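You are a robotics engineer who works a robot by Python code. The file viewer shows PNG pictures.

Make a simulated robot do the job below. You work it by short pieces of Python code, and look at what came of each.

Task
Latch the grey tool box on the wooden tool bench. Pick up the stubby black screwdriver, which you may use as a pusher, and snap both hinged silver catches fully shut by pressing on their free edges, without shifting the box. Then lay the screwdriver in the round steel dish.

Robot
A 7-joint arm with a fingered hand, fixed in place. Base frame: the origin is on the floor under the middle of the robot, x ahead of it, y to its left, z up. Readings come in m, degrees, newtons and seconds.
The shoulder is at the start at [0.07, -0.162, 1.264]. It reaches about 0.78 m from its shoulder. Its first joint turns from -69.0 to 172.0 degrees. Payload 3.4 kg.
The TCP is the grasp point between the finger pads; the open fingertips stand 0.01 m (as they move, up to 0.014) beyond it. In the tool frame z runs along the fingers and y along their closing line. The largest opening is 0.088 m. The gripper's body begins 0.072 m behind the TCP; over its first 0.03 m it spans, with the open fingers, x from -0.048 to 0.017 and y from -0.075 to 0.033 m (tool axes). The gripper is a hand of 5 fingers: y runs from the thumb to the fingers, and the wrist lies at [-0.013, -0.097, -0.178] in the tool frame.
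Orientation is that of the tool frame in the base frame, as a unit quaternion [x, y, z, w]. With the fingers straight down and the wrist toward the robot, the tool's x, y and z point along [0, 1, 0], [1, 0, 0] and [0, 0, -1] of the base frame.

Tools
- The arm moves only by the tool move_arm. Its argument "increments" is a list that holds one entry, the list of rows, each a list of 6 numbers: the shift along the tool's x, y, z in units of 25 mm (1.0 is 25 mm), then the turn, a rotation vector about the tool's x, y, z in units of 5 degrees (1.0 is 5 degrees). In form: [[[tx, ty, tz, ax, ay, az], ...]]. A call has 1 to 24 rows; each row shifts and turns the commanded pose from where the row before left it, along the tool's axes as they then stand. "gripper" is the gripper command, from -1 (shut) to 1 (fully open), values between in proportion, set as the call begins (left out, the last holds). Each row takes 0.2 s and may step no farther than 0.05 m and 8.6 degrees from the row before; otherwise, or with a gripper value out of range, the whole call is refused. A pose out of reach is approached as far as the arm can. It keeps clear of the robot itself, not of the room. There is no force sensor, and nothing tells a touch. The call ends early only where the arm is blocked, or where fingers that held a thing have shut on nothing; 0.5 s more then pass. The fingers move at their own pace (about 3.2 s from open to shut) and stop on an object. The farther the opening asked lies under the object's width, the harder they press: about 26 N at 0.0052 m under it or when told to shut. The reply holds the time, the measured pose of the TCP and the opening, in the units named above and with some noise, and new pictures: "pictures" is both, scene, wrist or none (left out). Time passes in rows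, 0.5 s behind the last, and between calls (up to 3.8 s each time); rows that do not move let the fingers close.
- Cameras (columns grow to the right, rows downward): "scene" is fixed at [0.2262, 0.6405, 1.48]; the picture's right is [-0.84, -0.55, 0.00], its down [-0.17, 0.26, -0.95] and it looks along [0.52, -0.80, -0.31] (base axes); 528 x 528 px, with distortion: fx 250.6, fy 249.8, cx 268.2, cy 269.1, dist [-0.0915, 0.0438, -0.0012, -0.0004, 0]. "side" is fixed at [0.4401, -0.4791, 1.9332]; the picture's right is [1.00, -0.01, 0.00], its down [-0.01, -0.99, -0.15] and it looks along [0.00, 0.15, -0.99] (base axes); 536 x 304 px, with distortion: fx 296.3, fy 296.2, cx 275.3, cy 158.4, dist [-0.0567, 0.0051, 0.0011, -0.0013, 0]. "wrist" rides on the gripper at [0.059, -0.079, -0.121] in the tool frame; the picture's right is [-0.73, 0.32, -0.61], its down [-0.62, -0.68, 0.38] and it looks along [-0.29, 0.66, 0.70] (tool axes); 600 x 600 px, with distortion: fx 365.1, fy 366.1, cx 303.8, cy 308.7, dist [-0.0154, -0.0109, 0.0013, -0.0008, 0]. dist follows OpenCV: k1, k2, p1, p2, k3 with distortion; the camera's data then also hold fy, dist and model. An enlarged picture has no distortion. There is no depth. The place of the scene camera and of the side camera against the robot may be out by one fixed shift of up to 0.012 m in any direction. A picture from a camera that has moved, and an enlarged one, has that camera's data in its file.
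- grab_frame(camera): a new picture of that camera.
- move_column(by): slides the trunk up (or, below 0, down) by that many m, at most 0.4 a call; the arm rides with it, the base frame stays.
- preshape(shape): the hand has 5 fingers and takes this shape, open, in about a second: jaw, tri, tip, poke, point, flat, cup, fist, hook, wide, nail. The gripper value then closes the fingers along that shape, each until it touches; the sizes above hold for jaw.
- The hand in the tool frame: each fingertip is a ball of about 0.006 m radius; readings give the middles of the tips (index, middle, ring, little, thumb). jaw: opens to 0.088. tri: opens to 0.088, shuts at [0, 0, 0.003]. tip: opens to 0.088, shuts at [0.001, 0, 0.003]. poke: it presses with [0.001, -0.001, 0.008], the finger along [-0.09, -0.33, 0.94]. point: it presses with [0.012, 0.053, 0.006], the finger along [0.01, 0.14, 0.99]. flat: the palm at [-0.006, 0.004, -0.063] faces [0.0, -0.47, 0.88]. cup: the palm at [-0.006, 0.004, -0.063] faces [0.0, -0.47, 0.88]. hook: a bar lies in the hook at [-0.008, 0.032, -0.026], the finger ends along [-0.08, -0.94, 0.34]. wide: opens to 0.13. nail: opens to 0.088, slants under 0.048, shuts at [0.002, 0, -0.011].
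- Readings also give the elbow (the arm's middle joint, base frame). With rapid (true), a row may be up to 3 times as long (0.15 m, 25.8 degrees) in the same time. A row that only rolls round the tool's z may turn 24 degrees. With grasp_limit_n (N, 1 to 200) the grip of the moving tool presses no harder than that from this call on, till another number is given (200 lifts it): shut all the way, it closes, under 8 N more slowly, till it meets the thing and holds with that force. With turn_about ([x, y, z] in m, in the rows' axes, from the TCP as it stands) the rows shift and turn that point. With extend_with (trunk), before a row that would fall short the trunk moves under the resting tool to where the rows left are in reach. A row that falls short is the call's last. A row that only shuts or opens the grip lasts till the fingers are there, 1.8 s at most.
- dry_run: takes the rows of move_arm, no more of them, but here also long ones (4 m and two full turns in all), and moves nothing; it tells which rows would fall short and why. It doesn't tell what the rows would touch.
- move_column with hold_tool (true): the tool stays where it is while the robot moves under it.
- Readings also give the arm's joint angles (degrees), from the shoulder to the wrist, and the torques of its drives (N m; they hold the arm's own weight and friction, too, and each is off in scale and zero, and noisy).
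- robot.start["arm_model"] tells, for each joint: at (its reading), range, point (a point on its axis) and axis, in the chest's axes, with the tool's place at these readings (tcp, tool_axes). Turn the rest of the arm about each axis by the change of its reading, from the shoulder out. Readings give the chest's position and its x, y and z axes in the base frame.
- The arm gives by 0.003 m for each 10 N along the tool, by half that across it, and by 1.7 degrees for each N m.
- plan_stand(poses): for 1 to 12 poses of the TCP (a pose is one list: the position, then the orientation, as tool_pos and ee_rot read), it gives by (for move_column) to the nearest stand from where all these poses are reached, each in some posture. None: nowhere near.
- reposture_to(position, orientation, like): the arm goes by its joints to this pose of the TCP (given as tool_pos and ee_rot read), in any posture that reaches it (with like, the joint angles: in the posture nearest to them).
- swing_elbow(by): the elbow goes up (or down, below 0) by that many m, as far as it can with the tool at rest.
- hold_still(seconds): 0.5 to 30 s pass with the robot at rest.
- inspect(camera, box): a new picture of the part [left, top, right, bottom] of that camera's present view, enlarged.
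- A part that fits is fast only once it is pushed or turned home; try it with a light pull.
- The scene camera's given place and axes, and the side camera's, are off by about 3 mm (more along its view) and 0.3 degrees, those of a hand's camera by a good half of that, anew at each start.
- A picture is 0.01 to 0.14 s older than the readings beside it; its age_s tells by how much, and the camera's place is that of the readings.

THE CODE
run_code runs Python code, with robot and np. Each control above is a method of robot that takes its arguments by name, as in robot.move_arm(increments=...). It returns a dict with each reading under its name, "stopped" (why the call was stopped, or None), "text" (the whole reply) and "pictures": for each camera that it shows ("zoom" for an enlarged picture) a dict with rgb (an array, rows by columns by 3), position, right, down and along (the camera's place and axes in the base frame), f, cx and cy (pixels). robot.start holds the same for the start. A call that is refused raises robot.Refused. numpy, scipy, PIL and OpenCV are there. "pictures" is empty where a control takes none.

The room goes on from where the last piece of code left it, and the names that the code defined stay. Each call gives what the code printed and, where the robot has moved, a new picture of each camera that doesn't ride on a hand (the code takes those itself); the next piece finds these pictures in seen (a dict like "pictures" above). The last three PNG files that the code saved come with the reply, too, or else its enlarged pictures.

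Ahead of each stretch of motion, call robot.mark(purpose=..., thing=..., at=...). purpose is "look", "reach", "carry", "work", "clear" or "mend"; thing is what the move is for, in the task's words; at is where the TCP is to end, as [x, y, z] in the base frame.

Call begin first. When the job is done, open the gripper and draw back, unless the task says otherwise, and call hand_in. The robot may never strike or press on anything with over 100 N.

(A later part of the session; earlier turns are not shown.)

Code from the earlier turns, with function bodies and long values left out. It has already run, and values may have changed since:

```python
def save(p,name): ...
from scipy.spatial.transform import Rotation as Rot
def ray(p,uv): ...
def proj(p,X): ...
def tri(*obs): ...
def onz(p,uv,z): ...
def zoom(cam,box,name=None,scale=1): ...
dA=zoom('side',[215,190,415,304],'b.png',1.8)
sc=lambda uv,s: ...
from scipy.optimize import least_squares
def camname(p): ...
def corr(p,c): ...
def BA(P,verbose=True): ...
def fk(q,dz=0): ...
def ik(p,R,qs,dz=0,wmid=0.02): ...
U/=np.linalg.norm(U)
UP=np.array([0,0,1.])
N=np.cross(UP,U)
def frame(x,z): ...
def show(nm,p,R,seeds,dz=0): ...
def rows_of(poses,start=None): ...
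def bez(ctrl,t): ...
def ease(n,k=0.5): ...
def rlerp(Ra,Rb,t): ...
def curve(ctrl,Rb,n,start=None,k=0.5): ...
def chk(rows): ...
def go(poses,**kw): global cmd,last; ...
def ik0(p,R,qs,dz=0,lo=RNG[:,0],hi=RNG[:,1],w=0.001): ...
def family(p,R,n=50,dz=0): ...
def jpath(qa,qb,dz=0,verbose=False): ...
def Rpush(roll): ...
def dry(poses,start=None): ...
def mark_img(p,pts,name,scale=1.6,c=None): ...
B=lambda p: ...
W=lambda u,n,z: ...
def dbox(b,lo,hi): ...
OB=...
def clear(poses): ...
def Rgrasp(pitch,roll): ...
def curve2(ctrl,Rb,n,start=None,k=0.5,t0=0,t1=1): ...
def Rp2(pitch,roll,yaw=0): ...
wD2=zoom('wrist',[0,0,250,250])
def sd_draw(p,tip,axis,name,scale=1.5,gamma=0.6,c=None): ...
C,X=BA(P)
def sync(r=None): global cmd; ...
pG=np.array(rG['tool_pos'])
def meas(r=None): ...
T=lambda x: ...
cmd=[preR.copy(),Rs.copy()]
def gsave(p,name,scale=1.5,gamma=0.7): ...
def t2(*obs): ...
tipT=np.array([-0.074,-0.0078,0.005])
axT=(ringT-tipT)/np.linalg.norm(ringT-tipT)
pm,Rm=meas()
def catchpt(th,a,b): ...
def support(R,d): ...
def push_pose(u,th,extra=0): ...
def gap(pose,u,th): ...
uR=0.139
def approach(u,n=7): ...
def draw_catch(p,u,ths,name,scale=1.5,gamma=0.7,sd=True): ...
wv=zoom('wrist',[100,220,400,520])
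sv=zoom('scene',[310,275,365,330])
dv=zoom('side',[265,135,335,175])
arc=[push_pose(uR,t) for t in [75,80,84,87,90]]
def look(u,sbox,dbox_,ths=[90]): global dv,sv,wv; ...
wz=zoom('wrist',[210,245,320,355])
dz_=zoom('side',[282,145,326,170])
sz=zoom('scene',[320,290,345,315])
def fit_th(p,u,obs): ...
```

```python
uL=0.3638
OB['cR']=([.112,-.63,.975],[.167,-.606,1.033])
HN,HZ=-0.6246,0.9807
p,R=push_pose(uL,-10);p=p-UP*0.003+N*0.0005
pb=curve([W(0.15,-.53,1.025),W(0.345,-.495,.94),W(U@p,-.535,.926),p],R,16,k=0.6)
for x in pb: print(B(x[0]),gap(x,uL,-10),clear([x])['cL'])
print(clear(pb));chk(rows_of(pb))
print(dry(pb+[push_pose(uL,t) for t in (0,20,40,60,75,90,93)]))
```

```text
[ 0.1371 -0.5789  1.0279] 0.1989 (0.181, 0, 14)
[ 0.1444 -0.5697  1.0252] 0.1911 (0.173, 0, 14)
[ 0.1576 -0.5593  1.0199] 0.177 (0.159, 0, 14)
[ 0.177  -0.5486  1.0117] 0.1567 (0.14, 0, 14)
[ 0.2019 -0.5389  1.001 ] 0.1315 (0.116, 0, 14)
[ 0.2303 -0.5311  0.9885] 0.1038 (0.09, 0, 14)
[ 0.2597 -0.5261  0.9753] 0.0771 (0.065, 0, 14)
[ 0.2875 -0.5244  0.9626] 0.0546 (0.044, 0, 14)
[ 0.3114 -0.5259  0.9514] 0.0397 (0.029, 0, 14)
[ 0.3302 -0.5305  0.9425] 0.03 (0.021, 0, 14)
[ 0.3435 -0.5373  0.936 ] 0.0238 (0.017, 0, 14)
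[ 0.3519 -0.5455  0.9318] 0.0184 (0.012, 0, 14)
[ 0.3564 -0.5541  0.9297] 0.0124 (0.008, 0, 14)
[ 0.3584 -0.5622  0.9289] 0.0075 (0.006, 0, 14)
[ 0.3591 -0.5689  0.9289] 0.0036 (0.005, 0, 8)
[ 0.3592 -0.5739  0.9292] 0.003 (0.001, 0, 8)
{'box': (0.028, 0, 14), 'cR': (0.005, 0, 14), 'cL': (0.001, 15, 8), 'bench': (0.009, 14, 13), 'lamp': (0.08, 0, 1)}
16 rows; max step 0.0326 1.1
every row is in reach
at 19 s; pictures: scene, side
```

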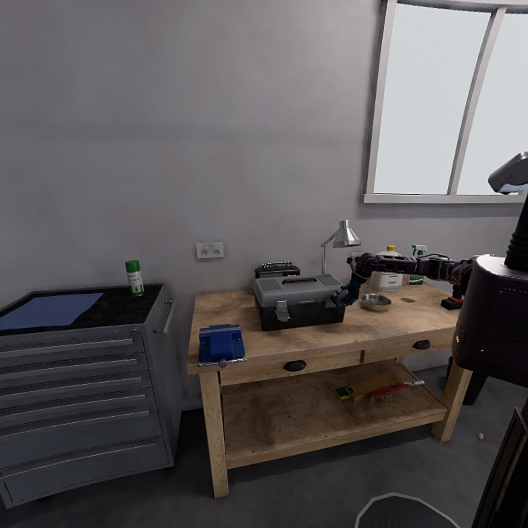

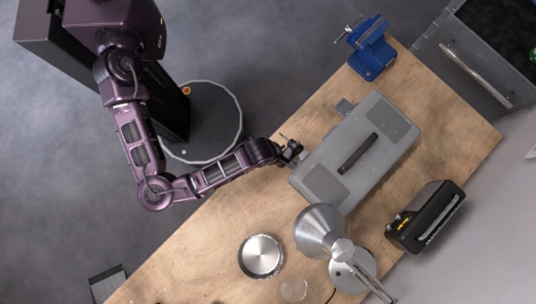

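```python
robot.mark(purpose='reach',thing='far silver catch',at=pb[-1][0].round(4).tolist())
r=go(pb)
look(uL,[260,275,345,360],[315,88,385,128],[-10])
```

```text
16 rows; max step 0.0326 1.1
time_s: 22.9
tool_pos: [0.6598, -0.1517, 0.9282]
ee_rot: [0.833, -0.216, 0.348, -0.372]
gripper_width: 0.022
shape: jaw
fingertips: [[0.0037, 0.02, 0.003], [-0.0086, 0.0185, 0.0034], [-0.0223, 0.0144, 0.0], [-0.0354, 0.0143, -0.0097], [0.0008, -0.0229, 0.0015]]
joint angles: [56.4, 31.5, -67.3, 73.1, -139.7, 60.6, -8.0]
joint torques: [14.07, 2.42, 4.53, 2.48, -0.37, -0.26, 0.01]
elbow: [0.309, -0.3014, 1.1198]
joints allow a turn about the tool's z of: [90.0, -30.0]
trunk travel left (down, up): [-0.75, 0.19]
chest position: [0.001, -0.0018, 1.2634]
chest axes: [[1.0, 0.0, -0.0012], [0.0, 1.0, 0.0017], [0.0012, -0.0017, 1.0]]
dev [-0.     -0.0001 -0.001 ] [0.16 0.16 0.03]
at 23 s; pictures: scene, side, a.png, b.png, c.png
```

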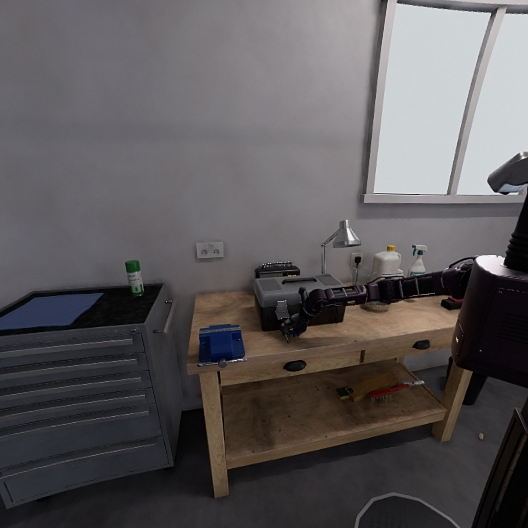

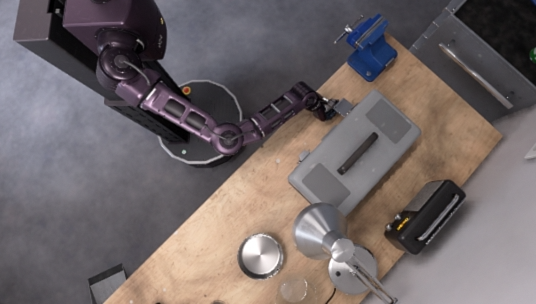

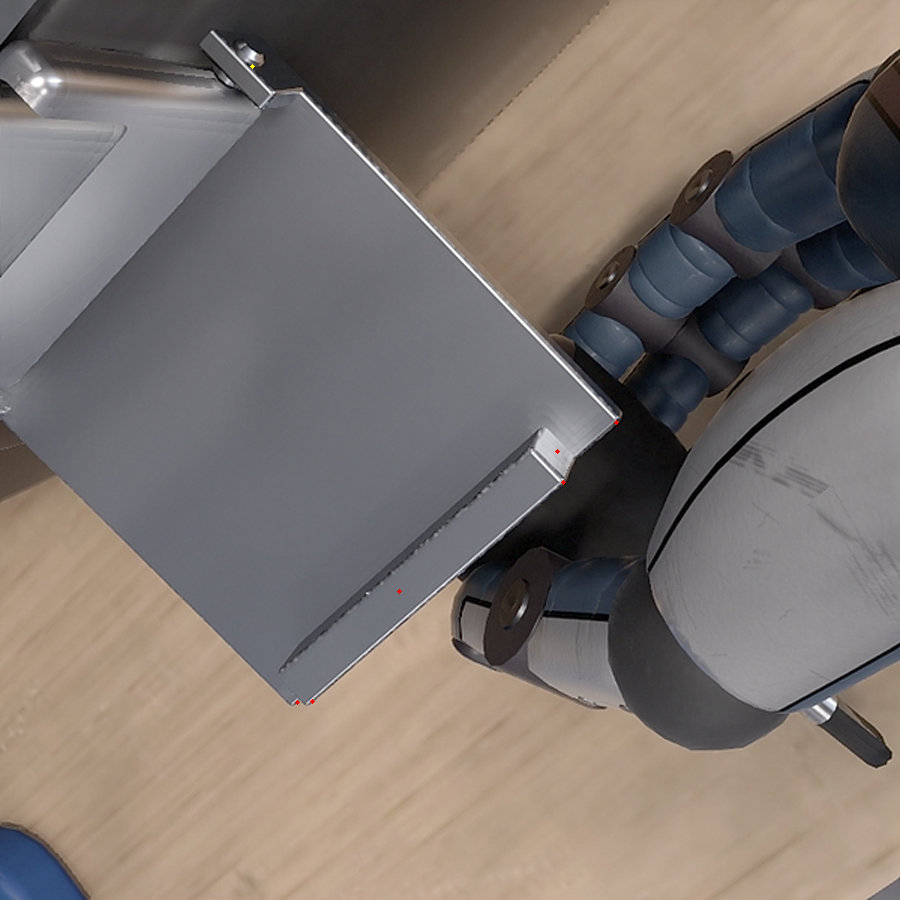

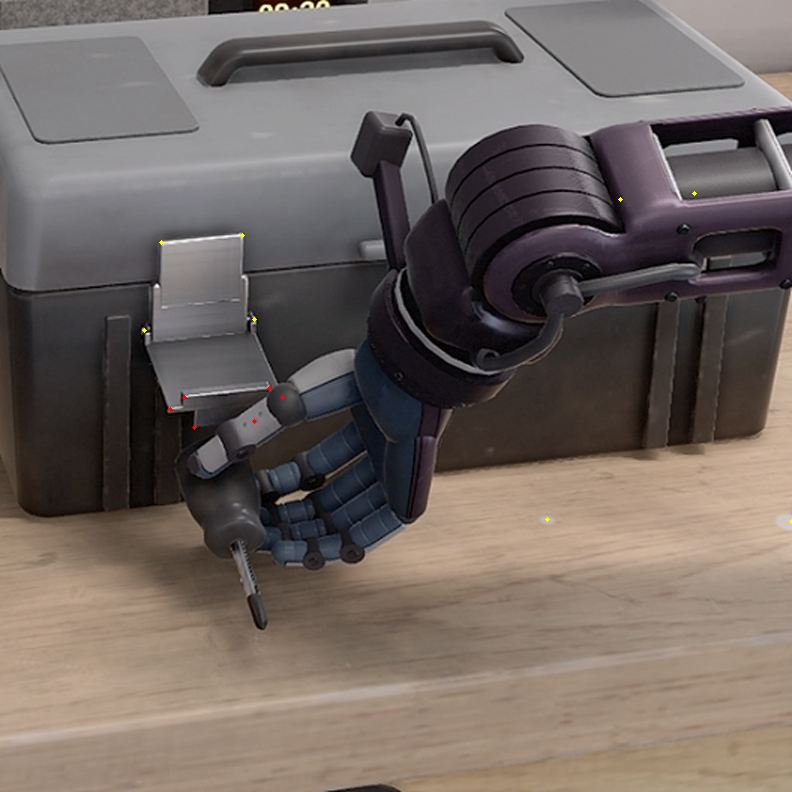

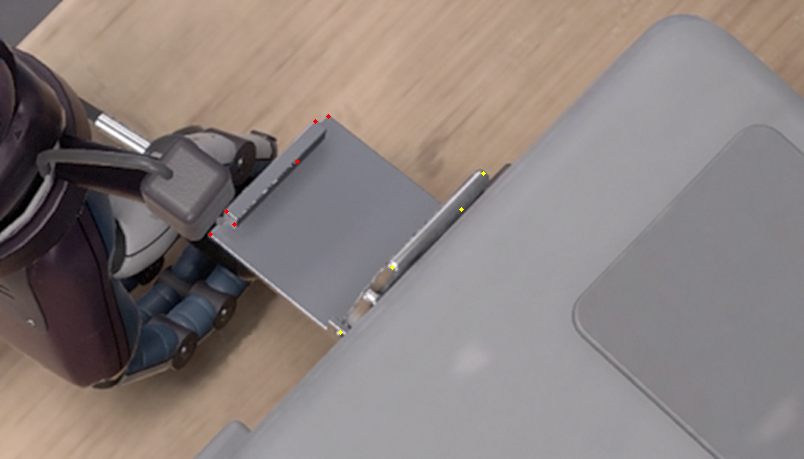

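```python
arc=[push_pose(uL,t) for t in [-9,-2,7,17,27,37,47,56,64,70,75,80,84,87,90]]
arc=[(p+N*0.001*(i<5),R) for i,(p,R) in enumerate(arc)]
robot.mark(purpose='work',thing='far silver catch',at=arc[-1][0].round(4).tolist())
r=go(arc)
look(uL,[260,270,345,355],[315,88,385,128],[90])
```

```text
15 rows; max step 0.0101 1.9
time_s: 26.3
tool_pos: [0.669, -0.1593, 1.0281]
ee_rot: [0.827, -0.272, 0.264, -0.415]
gripper_width: 0.022
shape: jaw
fingertips: [[0.0037, 0.02, 0.003], [-0.0086, 0.0185, 0.0034], [-0.0223, 0.0144, 0.0], [-0.0354, 0.0143, -0.0097], [0.0008, -0.0229, 0.0015]]
joint angles: [71.4, 34.7, -69.0, 71.0, -114.2, 70.9, -15.4]
joint torques: [15.05, 1.05, 4.61, 1.57, -0.16, -0.3, 0.0]
elbow: [0.3259, -0.3176, 1.1869]
joints allow a turn about the tool's z of: [60.0, -60.0]
trunk travel left (down, up): [-0.75, 0.19]
chest position: [0.0019, -0.0021, 1.2638]
chest axes: [[1.0, 0.0, -0.0013], [0.0, 1.0, 0.0017], [0.0013, -0.0017, 1.0]]
dev [ 0.0009  0.0011 -0.0005] [-0.03 -0.22 -0.19]
at 26 s; pictures: scene, side, a.png, b.png, c.png
```

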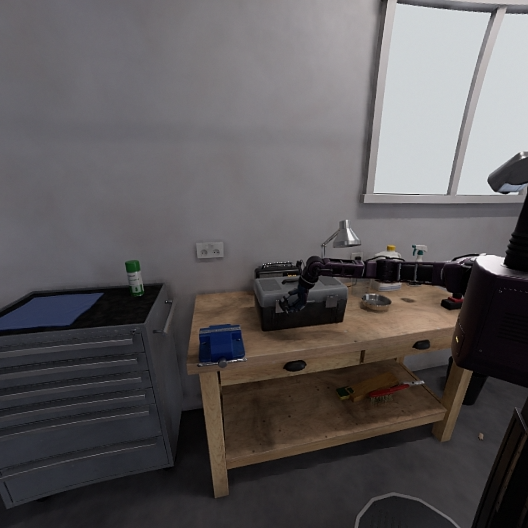

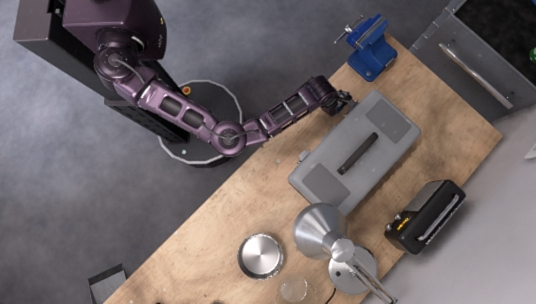

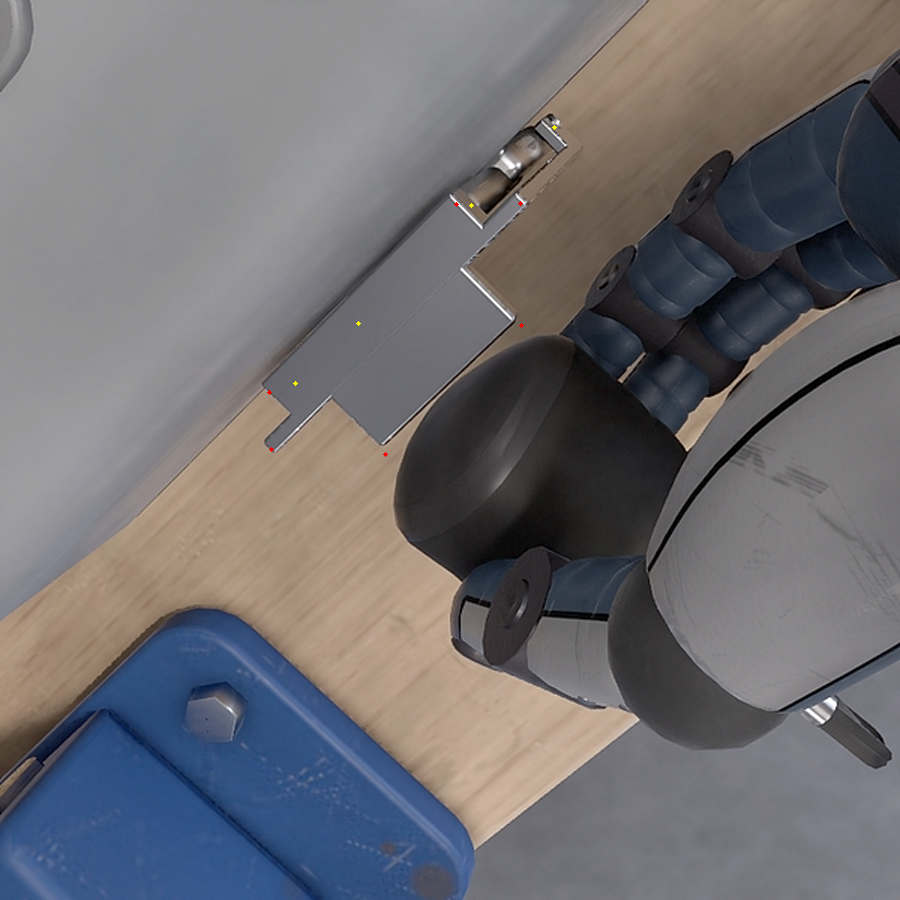

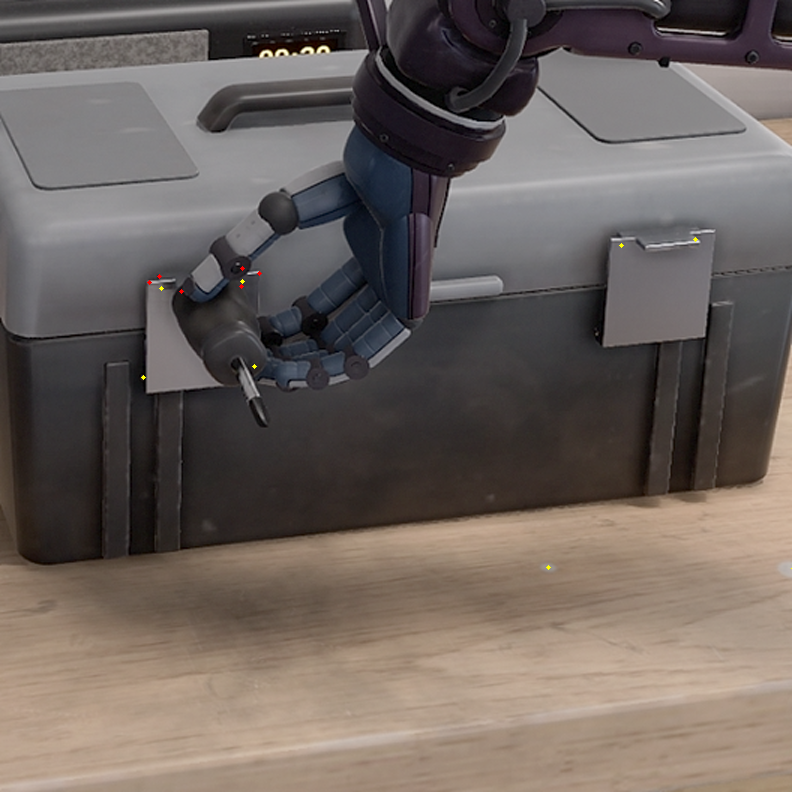

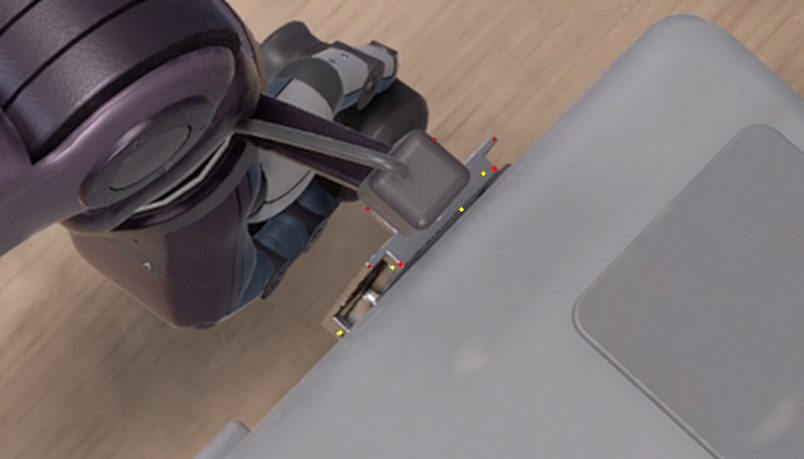

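```python
wz0=zoom('wrist',[210,245,320,355]);gsave(wz0,'a.png')
r=go([push_pose(uL,90,0.001),push_pose(uL,90,0.002)])
wz1=zoom('wrist',[210,245,320,355]);gsave(wz1,'b.png')
wv=zoom('wrist',[100,220,400,520]);draw_catch(wv,uL,[90],'c.png')
```

```text
2 rows; max step 0.001 0.0
time_s: 26.8
tool_pos: [0.6692, -0.1603, 1.027]
ee_rot: [0.827, -0.273, 0.264, -0.414]
gripper_width: 0.022
shape: jaw
fingertips: [[0.0037, 0.02, 0.003], [-0.0086, 0.0185, 0.0034], [-0.0223, 0.0144, 0.0], [-0.0354, 0.0143, -0.0097], [0.0008, -0.0229, 0.0015]]
joint angles: [71.4, 34.5, -68.9, 70.3, -114.0, 70.7, -16.0]
joint torques: [15.72, 2.08, 5.17, 0.83, -0.39, -0.55, -0.01]
elbow: [0.3273, -0.314, 1.1888]
joints allow a turn about the tool's z of: [60.0, -60.0]
trunk travel left (down, up): [-0.75, 0.19]
chest position: [0.0017, -0.0019, 1.2638]
chest axes: [[1.0, 0.0, -0.0011], [0.0, 1.0, 0.0016], [0.0011, -0.0016, 1.0]]
dev [-0.0003  0.0015 -0.0017] [-0.09 -0.14 -0.31]
at 27 s; pictures: scene, side, a.png, b.png, c.png
```

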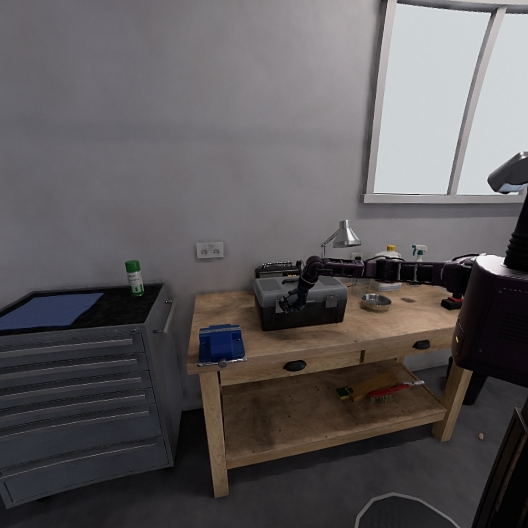

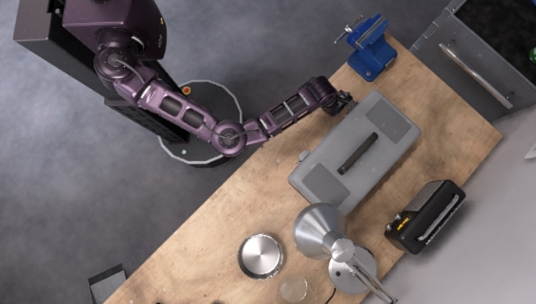

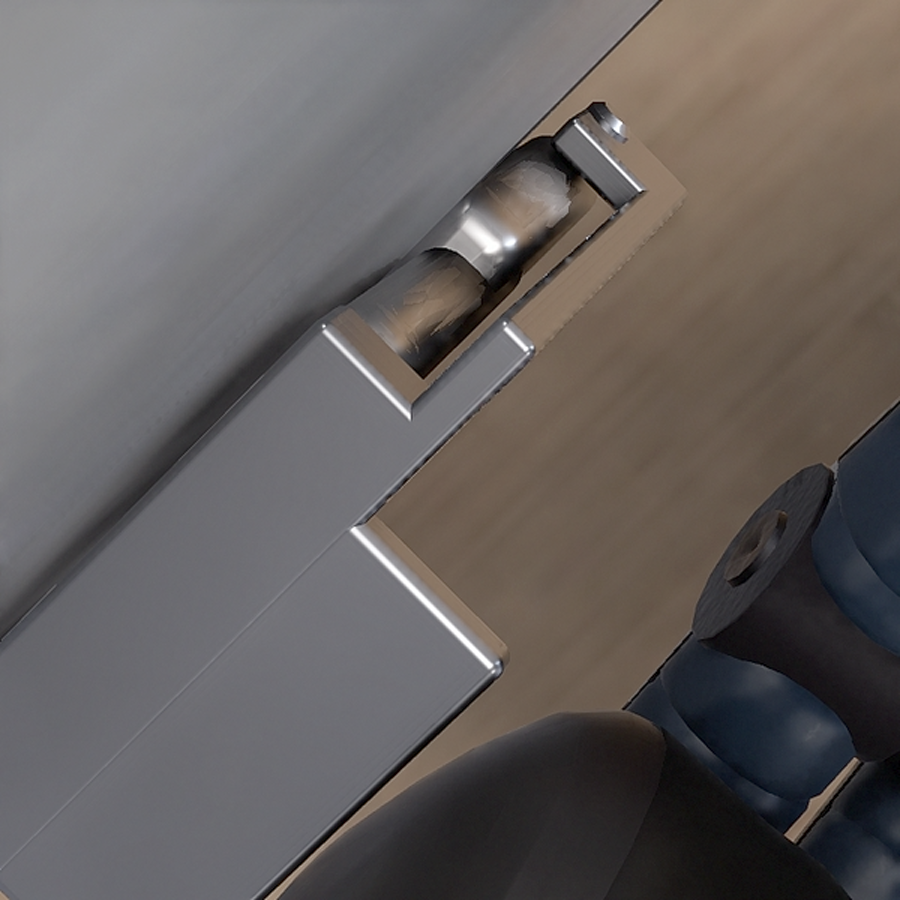

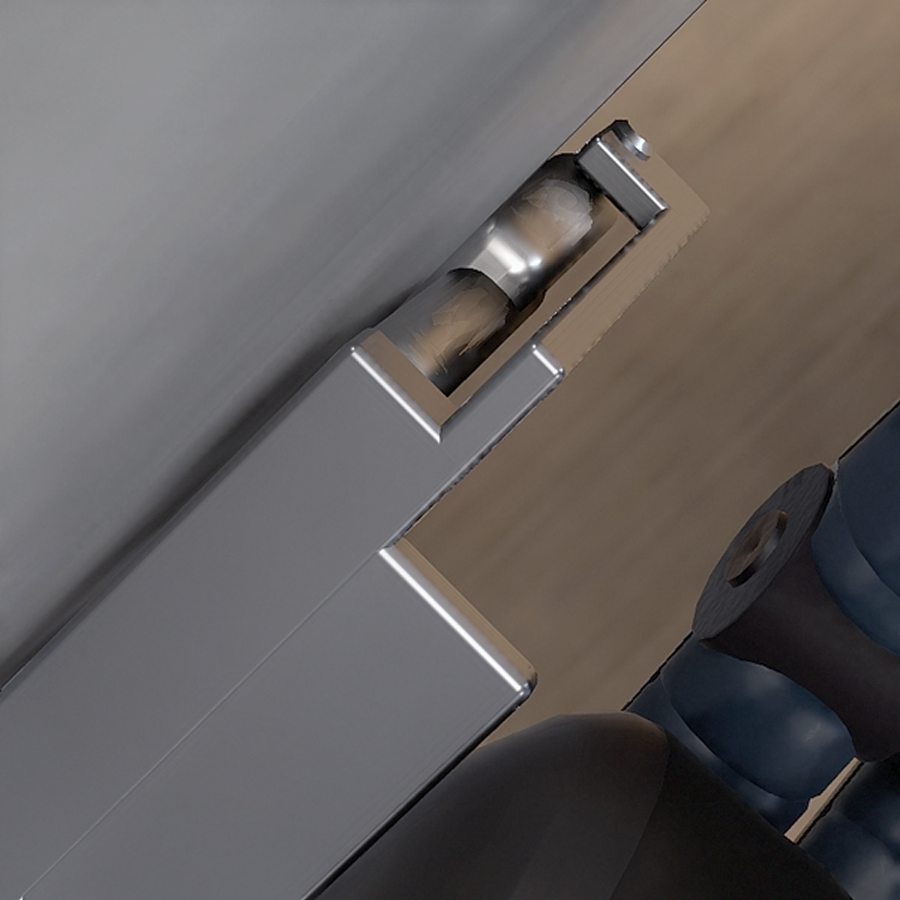

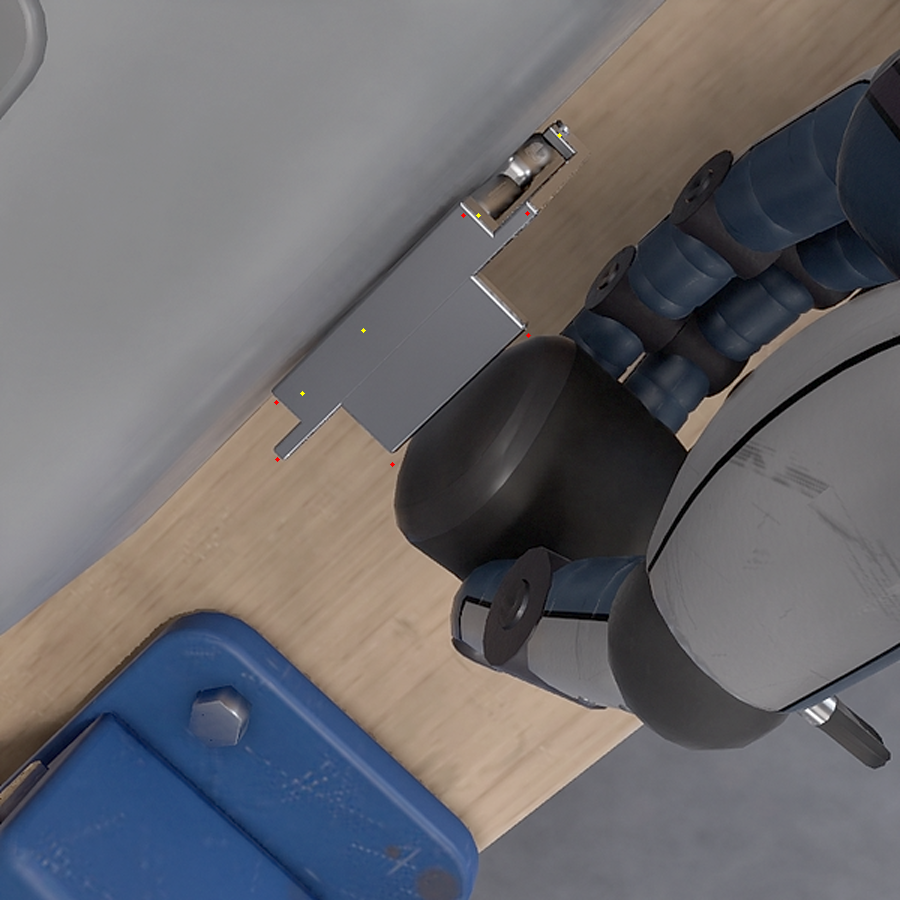

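```python
dAc=corr(dA,C)
for nm,uv,z in [('jug bot',(373,461),.885),('jug top',(388,520),1.04),('jug top edge',(293,520),1.04),('rim l',(110,312),.924),('rim r',(327,312),.924),('floor l',(133,305),.893),('floor r',(308,305),.893)]: print(nm,onz(dAc,sc(uv,1.8),z))
th=np.linspace(0,2*np.pi,40);dc=X['dishc']
circ=lambda r_,z:[[dc[0]+r_*np.cos(t),dc[1]+r_*np.sin(t),z] for t in th]
mark_img(wD2,circ(0.0635,dc[2])+circ(0.076,0.924),'a.png',1.5)
OB['cL']=([.336,-.63,.975],[.391,-.606,1.033])
jb=B(np.array([0.51,-0.77,0]));OB['jug']=([jb[0]-.062,jb[1]-.062,.88],[jb[0]+.062,jb[1]+.062,1.05])
def plan_dish(yaw):
    Rd=Rot.from_rotvec(UP*np.radians(yaw+37.5)).as_matrix()@Rgrasp(8,5)
    xd=Rd[:,0]*[1,1,0];yd=Rd[:,1]*[1,1,0]
    pd=dc+xd*0.021-yd*0.002;pd[2]=pG[2]+(dc[2]-0.8805)+0.001
    top=pd+UP*0.05
    ctrl=[cmd[0],W(0.34,-.50,1.03),W(-0.05,-.45,1.02),W(-0.13,-.58,1.0),top+UP*0.035,top]
    ts=ease(20,.55)
    return [(bez(ctrl,t),rlerp(cmd[1],Rd,np.clip((t-0.08)/0.85,0,1))) for t in ts],pd,Rd
for yaw in [0,15,30]:
    pc,pd,Rd=plan_dish(yaw);chk(rows_of(pc))
    print(yaw,pd,dry(pc+[(pd,Rd),(pd+UP*0.1,Rd)]),clear(pc+[(pd,Rd)]))
```

```text
jug bot [ 0.5053 -0.7661  0.885 ]
jug top [ 0.5046 -0.7574  1.04  ]
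jug top edge [ 0.4473 -0.7568  1.04  ]
rim l [ 0.3213 -0.6551  0.924 ]
rim r [ 0.4725 -0.6564  0.924 ]
floor l [ 0.334  -0.6559  0.893 ]
floor r [ 0.4598 -0.6569  0.893 ]
20 rows; max step 0.0566 4.6
0 [ 0.4168 -0.6545  0.9149] every row is in reach {'box': (0.03, 0, 14), 'cR': (0.063, 6, 12), 'cL': (0.007, 0, 14), 'bench': (0.013, 20, 14), 'jug': (0.049, 19, 12), 'lamp': (0.023, 16, 1)}
20 rows; max step 0.0565 5.2
15 [ 0.4155 -0.6492  0.9149] every row is in reach {'box': (0.03, 0, 14), 'cR': (0.061, 6, 12), 'cL': (0.007, 0, 14), 'bench': (0.013, 20, 14), 'jug': (0.049, 19, 12), 'lamp': (0.043, 16, 1)}
20 rows; max step 0.0564 6.0
30 [ 0.413  -0.6444  0.9149] every row is in reach {'box': (0.03, 0, 14), 'cR': (0.058, 6, 12), 'cL': (0.007, 0, 14), 'bench': (0.013, 20, 14), 'jug': (0.052, 20, 12), 'lamp': (0.067, 15, 1)}
at 27 s; pictures: scene, side, a.png
```

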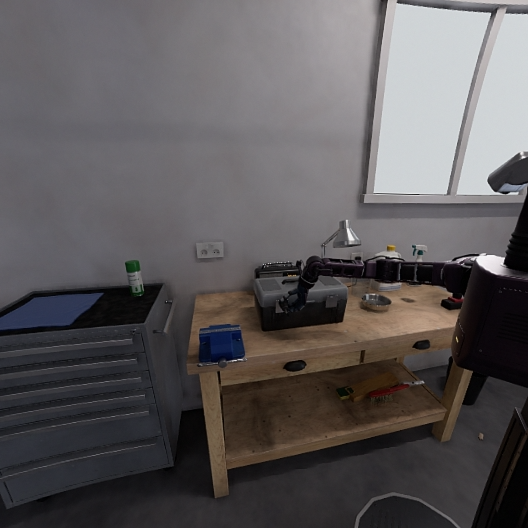

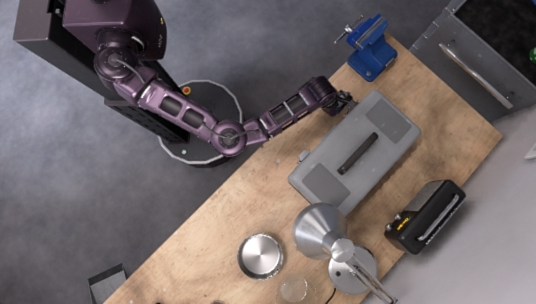

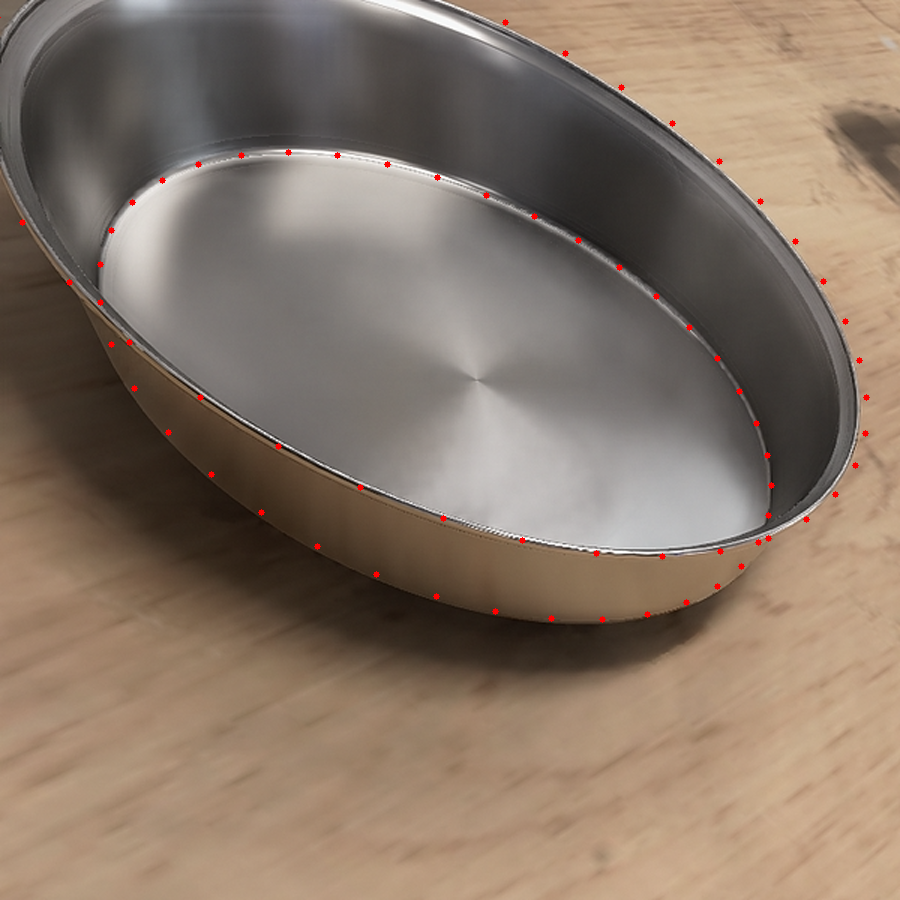

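```python
_,pd,Rd=plan_dish(27)
top=pd+UP*0.035
ctrl=[cmd[0],W(0.34,-.50,1.03),W(-0.05,-.46,1.02),W(-0.13,-.58,1.0),top+UP*0.045,top]
tt=np.linspace(0,1,300);pp=np.array([bez(ctrl,t) for t in tt]);S=np.r_[0,np.cumsum(np.linalg.norm(np.diff(pp,axis=0),axis=1))];S/=S[-1]
pc=[(bez(ctrl,np.interp(s,S,tt)),rlerp(cmd[1],Rd,np.clip((s-0.03)/0.92,0,1))) for s in ease(24,.8)]
res=dry(pc+[(pd,Rd)]);print(res,clear(pc))
assert res.startswith('every')
robot.mark(purpose='carry',thing='stubby black screwdriver',at=pd.round(4).tolist())
r=go(pc,pictures='wrist')
w3=r['pictures']['wrist'];mark_img(w3,circ(0.063,dc[2])+circ(0.075,0.923)+[dc],'a.png',1.5)
pm,Rm=meas()
sv=zoom('scene',[350,270,402,322]);sd_draw(sv,pm+Rm@tipT,Rm@axT,'b.png')
dv=zoom('side',[205,222,315,285]);sd_draw(dv,pm+Rm@tipT,Rm@axT,'c.png')
```

```text
Traceback (most recent call last):
  File "code40", line 6, in <module>
    res=dry(pc+[(pd,Rd)]);print(res,clear(pc))
  File "code13", line 8, in dry
    r=robot.dry_run(increments=[rows]);return r['text'].split('\n')[0]
Refused: the rows must be a list of 1 to 24 entries
at 27 s; pictures: none, as the robot has not moved
```

```python
res=dry(pc[:-1]+[(pd,Rd)]);print(res,clear(pc))
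assert res.startswith('every')
robot.mark(purpose='carry',thing='stubby black screwdriver',at=pd.round(4).tolist())
r=go(pc,pictures='wrist')
w3=r['pictures']['wrist'];mark_img(w3,circ(0.063,dc[2])+circ(0.075,0.923)+[dc],'a.png',1.5)
pm,Rm=meas()
sv=zoom('scene',[350,270,402,322]);sd_draw(sv,pm+Rm@tipT,Rm@axT,'b.png')
dv=zoom('side',[205,222,315,285]);sd_draw(dv,pm+Rm@tipT,Rm@axT,'c.png')
```

```text
every row is in reach {'box': (0.026, 0, 14), 'cR': (0.053, 9, 12), 'cL': (0.003, 0, 14), 'bench': (0.048, 23, 14), 'jug': (0.051, 23, 12), 'lamp': (0.071, 21, 1)}
24 rows; max step 0.0388 4.9
time_s: 32.1
tool_pos: [0.4129, -0.6451, 0.951]
ee_rot: [0.969, 0.234, 0.057, -0.058]
gripper_width: 0.0219
shape: jaw
fingertips: [[0.0052, 0.0188, 0.0043], [-0.0097, 0.0183, 0.0042], [-0.0238, 0.0152, -0.0011], [-0.0354, 0.0143, -0.0097], [0.0014, -0.022, 0.002]]
joint angles: [68.2, 82.7, -93.9, 61.3, -103.0, 38.9, -123.5]
joint torques: [6.91, 5.89, 4.11, -0.69, -0.26, -0.36, 0.0]
elbow: [0.132, -0.463, 1.233]
joints allow a turn about the tool's z of: [60.0, -10.0]
trunk travel left (down, up): [-0.75, 0.19]
chest position: [0.0007, -0.0037, 1.2619]
chest axes: [[1.0, 0.0, -0.0002], [0.0, 1.0, 0.003], [0.0002, -0.003, 1.0]]
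dev [-0.0007  0.0002  0.0011] [-0.12  0.04 -0.22]
at 32 s; pictures: scene, side, a.png, b.png, c.png
```

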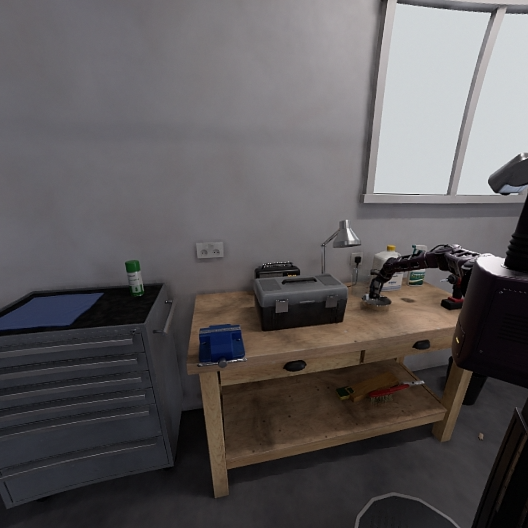

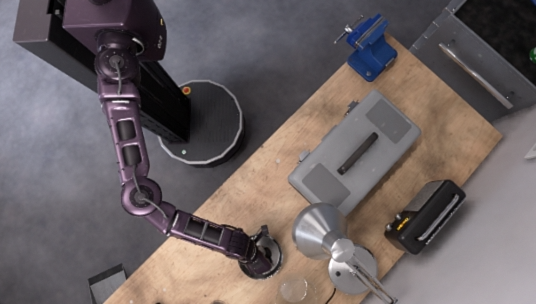

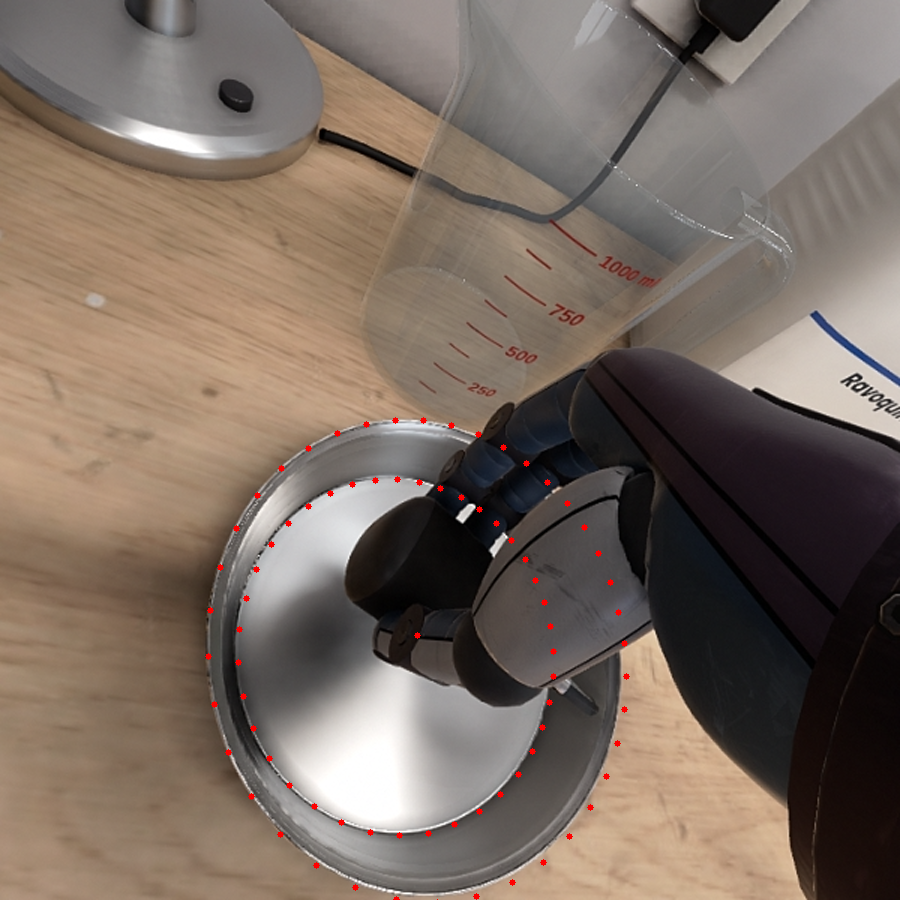

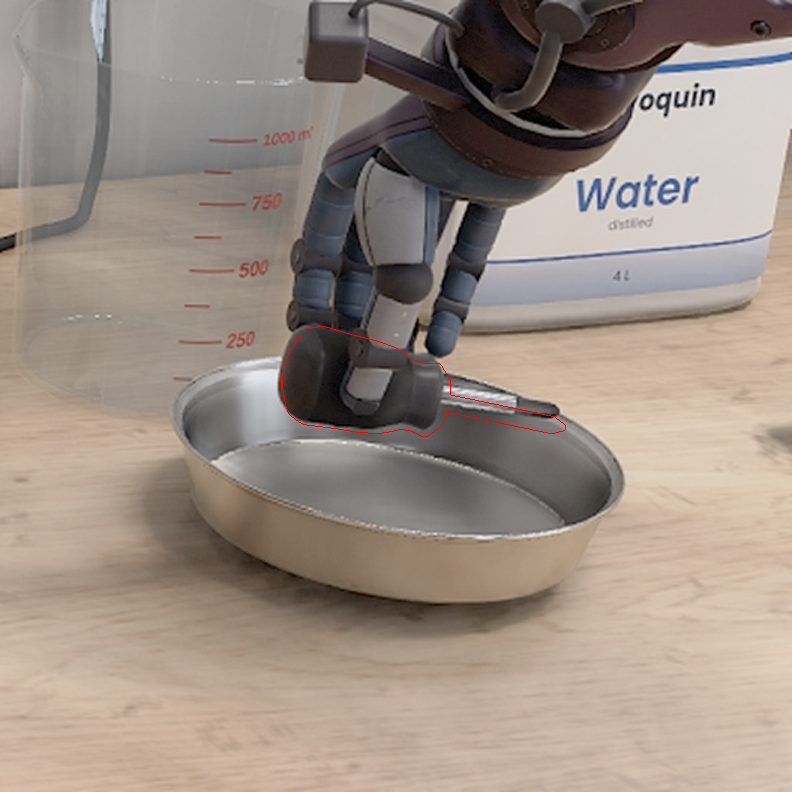

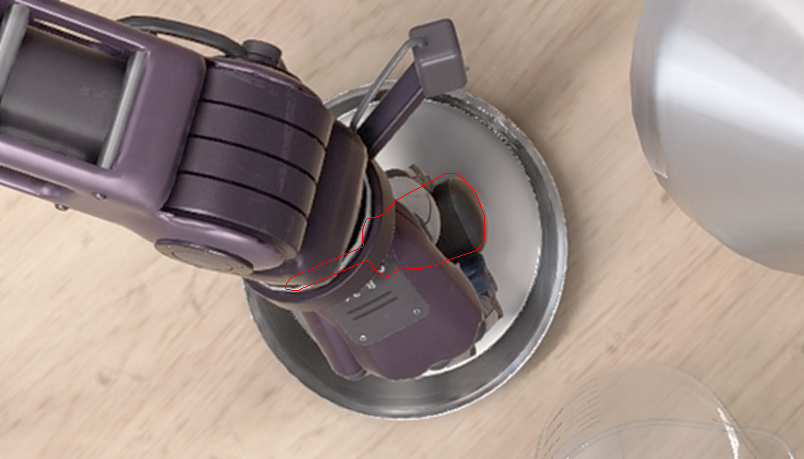

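```python
Rd2=Rot.from_rotvec(UP*np.radians(27+37.5)).as_matrix()@Rgrasp(10.5,4)
pd2=pd.copy();pd2[2]=0.9125;pd2+=np.array([0.001,0.001,0])
path=curve([pd2],Rd2,6,k=0.9);print(dry(path))
r=go(path)
pm,Rm=meas()
wv=zoom('wrist',[130,230,450,550]);gsave(wv,'a.png')
sv=zoom('scene',[350,275,402,327]);gsave(sv,'b.png')
```

```text
every row is in reach
6 rows; max step 0.0087 0.6
time_s: 33.7
tool_pos: [0.4136, -0.6425, 0.9139]
ee_rot: [0.966, 0.237, 0.083, -0.057]
gripper_width: 0.0226
shape: jaw
fingertips: [[0.0036, 0.0197, 0.0027], [-0.0095, 0.0181, 0.0034], [-0.0246, 0.0151, -0.0006], [-0.0354, 0.0143, -0.0097], [0.0007, -0.0228, 0.0023]]
joint angles: [65.2, 79.4, -100.7, 56.7, -97.3, 27.7, -122.6]
joint torques: [4.8, 5.7, 2.54, -1.58, -0.03, 0.29, -0.09]
elbow: [0.1434, -0.4599, 1.2233]
joints allow a turn about the tool's z of: [50.0, 0.0]
trunk travel left (down, up): [-0.75, 0.19]
chest position: [-0.0002, -0.0027, 1.2639]
chest axes: [[1.0, 0.0001, 0.0], [-0.0001, 1.0, 0.0022], [0.0, -0.0022, 1.0]]
dev [-0.001   0.0018  0.0014] [ 0.2  -0.24  0.17]
at 34 s; pictures: scene, side, a.png, b.png
```

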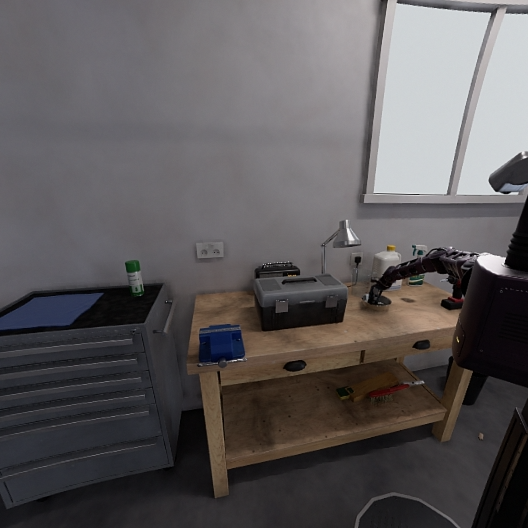

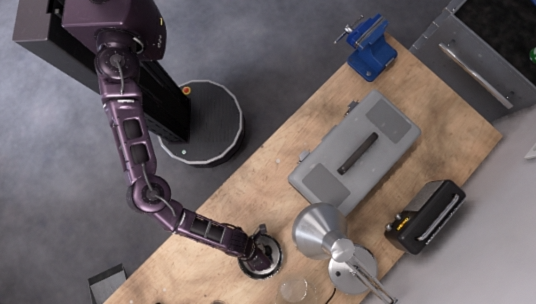

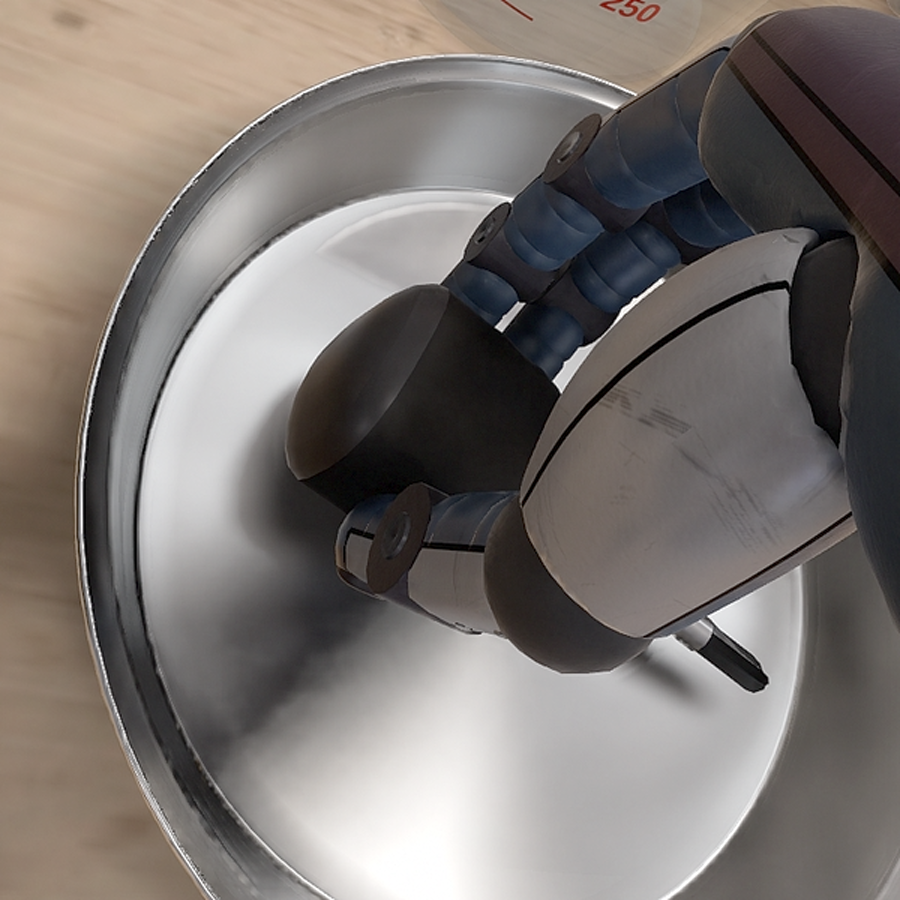

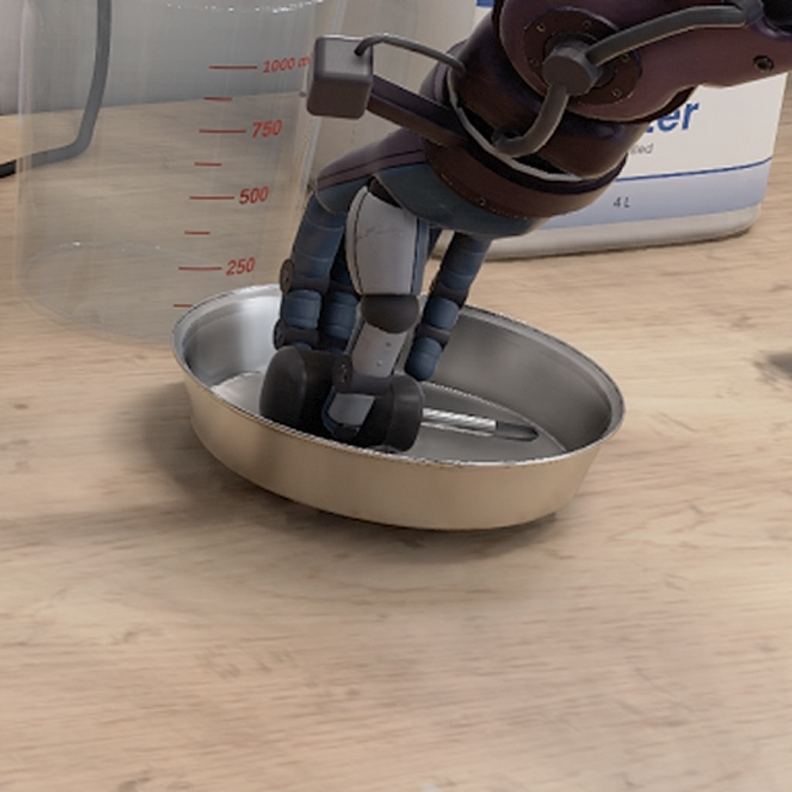

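```python
away=cmd[0]+np.array([-0.07,0.06,0.15])
robot.mark(purpose='clear',thing='stubby black screwdriver',at=away.round(4).tolist())
up1=cmd[0]+UP*0.06
full=curve([cmd[0]+UP*0.07,cmd[0]+UP*0.11+np.array([-0.01,0.01,0]),away],cmd[1],10,k=0.7)
hold=[(cmd[0].copy(),cmd[1].copy())]*3
res=dry(hold+full);print(res,clear(full));assert res.startswith('every')
r=go(hold+full[:4],gripper=0.12)
r=go(full[4:],gripper=1)
wv=robot.grab_frame(camera='wrist')['pictures']['wrist'];gsave(wv,'a.png',1.2)
sv=zoom('scene',[350,275,402,327]);gsave(sv,'b.png')
sB=zoom('scene',[240,255,360,345]);gsave(sB,'c.png',1.6,0.9)
```

```text
every row is in reach {'box': (0.125, 0, 1), 'cR': (0.196, 0, 1), 'cL': (0.415, 0, 1), 'bench': (0.019, 0, 15), 'jug': (0.051, 0, 12), 'lamp': (0.068, 4, 1)}
7 rows; max step 0.0211 0.0
time_s: 36.4
tool_pos: [0.4092, -0.6396, 0.9801]
ee_rot: [0.966, 0.237, 0.082, -0.057]
gripper_width: 0.0488
shape: jaw
fingertips: [[0.0044, 0.0315, 0.003], [-0.0081, 0.0306, 0.0029], [-0.0233, 0.0307, 0.0006], [-0.0357, 0.033, -0.0098], [0.0003, -0.0317, 0.0014]]
joint angles: [72.8, 87.4, -95.1, 68.2, -105.1, 39.9, -120.8]
joint torques: [4.81, 4.0, 4.36, -1.13, -0.1, -0.42, -0.06]
elbow: [0.1103, -0.469, 1.2473]
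joints allow a turn about the tool's z of: [70.0, -10.0]
trunk travel left (down, up): [-0.75, 0.19]
chest position: [-0.0001, -0.0032, 1.2636]
chest axes: [[1.0, 0.0, -0.0002], [0.0, 1.0, 0.0029], [0.0002, -0.0029, 1.0]]
dev [ 0.0006 -0.0008  0.0013] [ 0.17 -0.13  0.18]
6 rows; max step 0.023 0.0
time_s: 38.7
tool_pos: [0.3441, -0.5844, 1.0637]
ee_rot: [0.966, 0.237, 0.082, -0.057]
gripper_width: 0.081
shape: jaw
fingertips: [[0.0045, 0.0501, 0.0018], [-0.0087, 0.0494, 0.0029], [-0.023, 0.0512, 0.0], [-0.0357, 0.0486, -0.0164], [-0.0005, -0.0505, 0.0007]]
joint angles: [80.3, 106.3, -87.6, 99.1, -113.7, 57.6, -112.5]
joint torques: [2.31, 1.86, 5.61, 0.11, -0.34, -0.24, -0.01]
elbow: [0.0092, -0.4661, 1.2761]
joints allow a turn about the tool's z of: [30.0, -30.0]
trunk travel left (down, up): [-0.75, 0.19]
chest position: [-0.0015, -0.0027, 1.2645]
chest axes: [[1.0, 0.0, 0.0003], [0.0, 1.0, 0.0028], [-0.0003, -0.0028, 1.0]]
dev [-0.0005 -0.0001  0.0012] [ 0.17 -0.13  0.18]
at 41 s; pictures: scene, side, a.png, b.png, c.png
```

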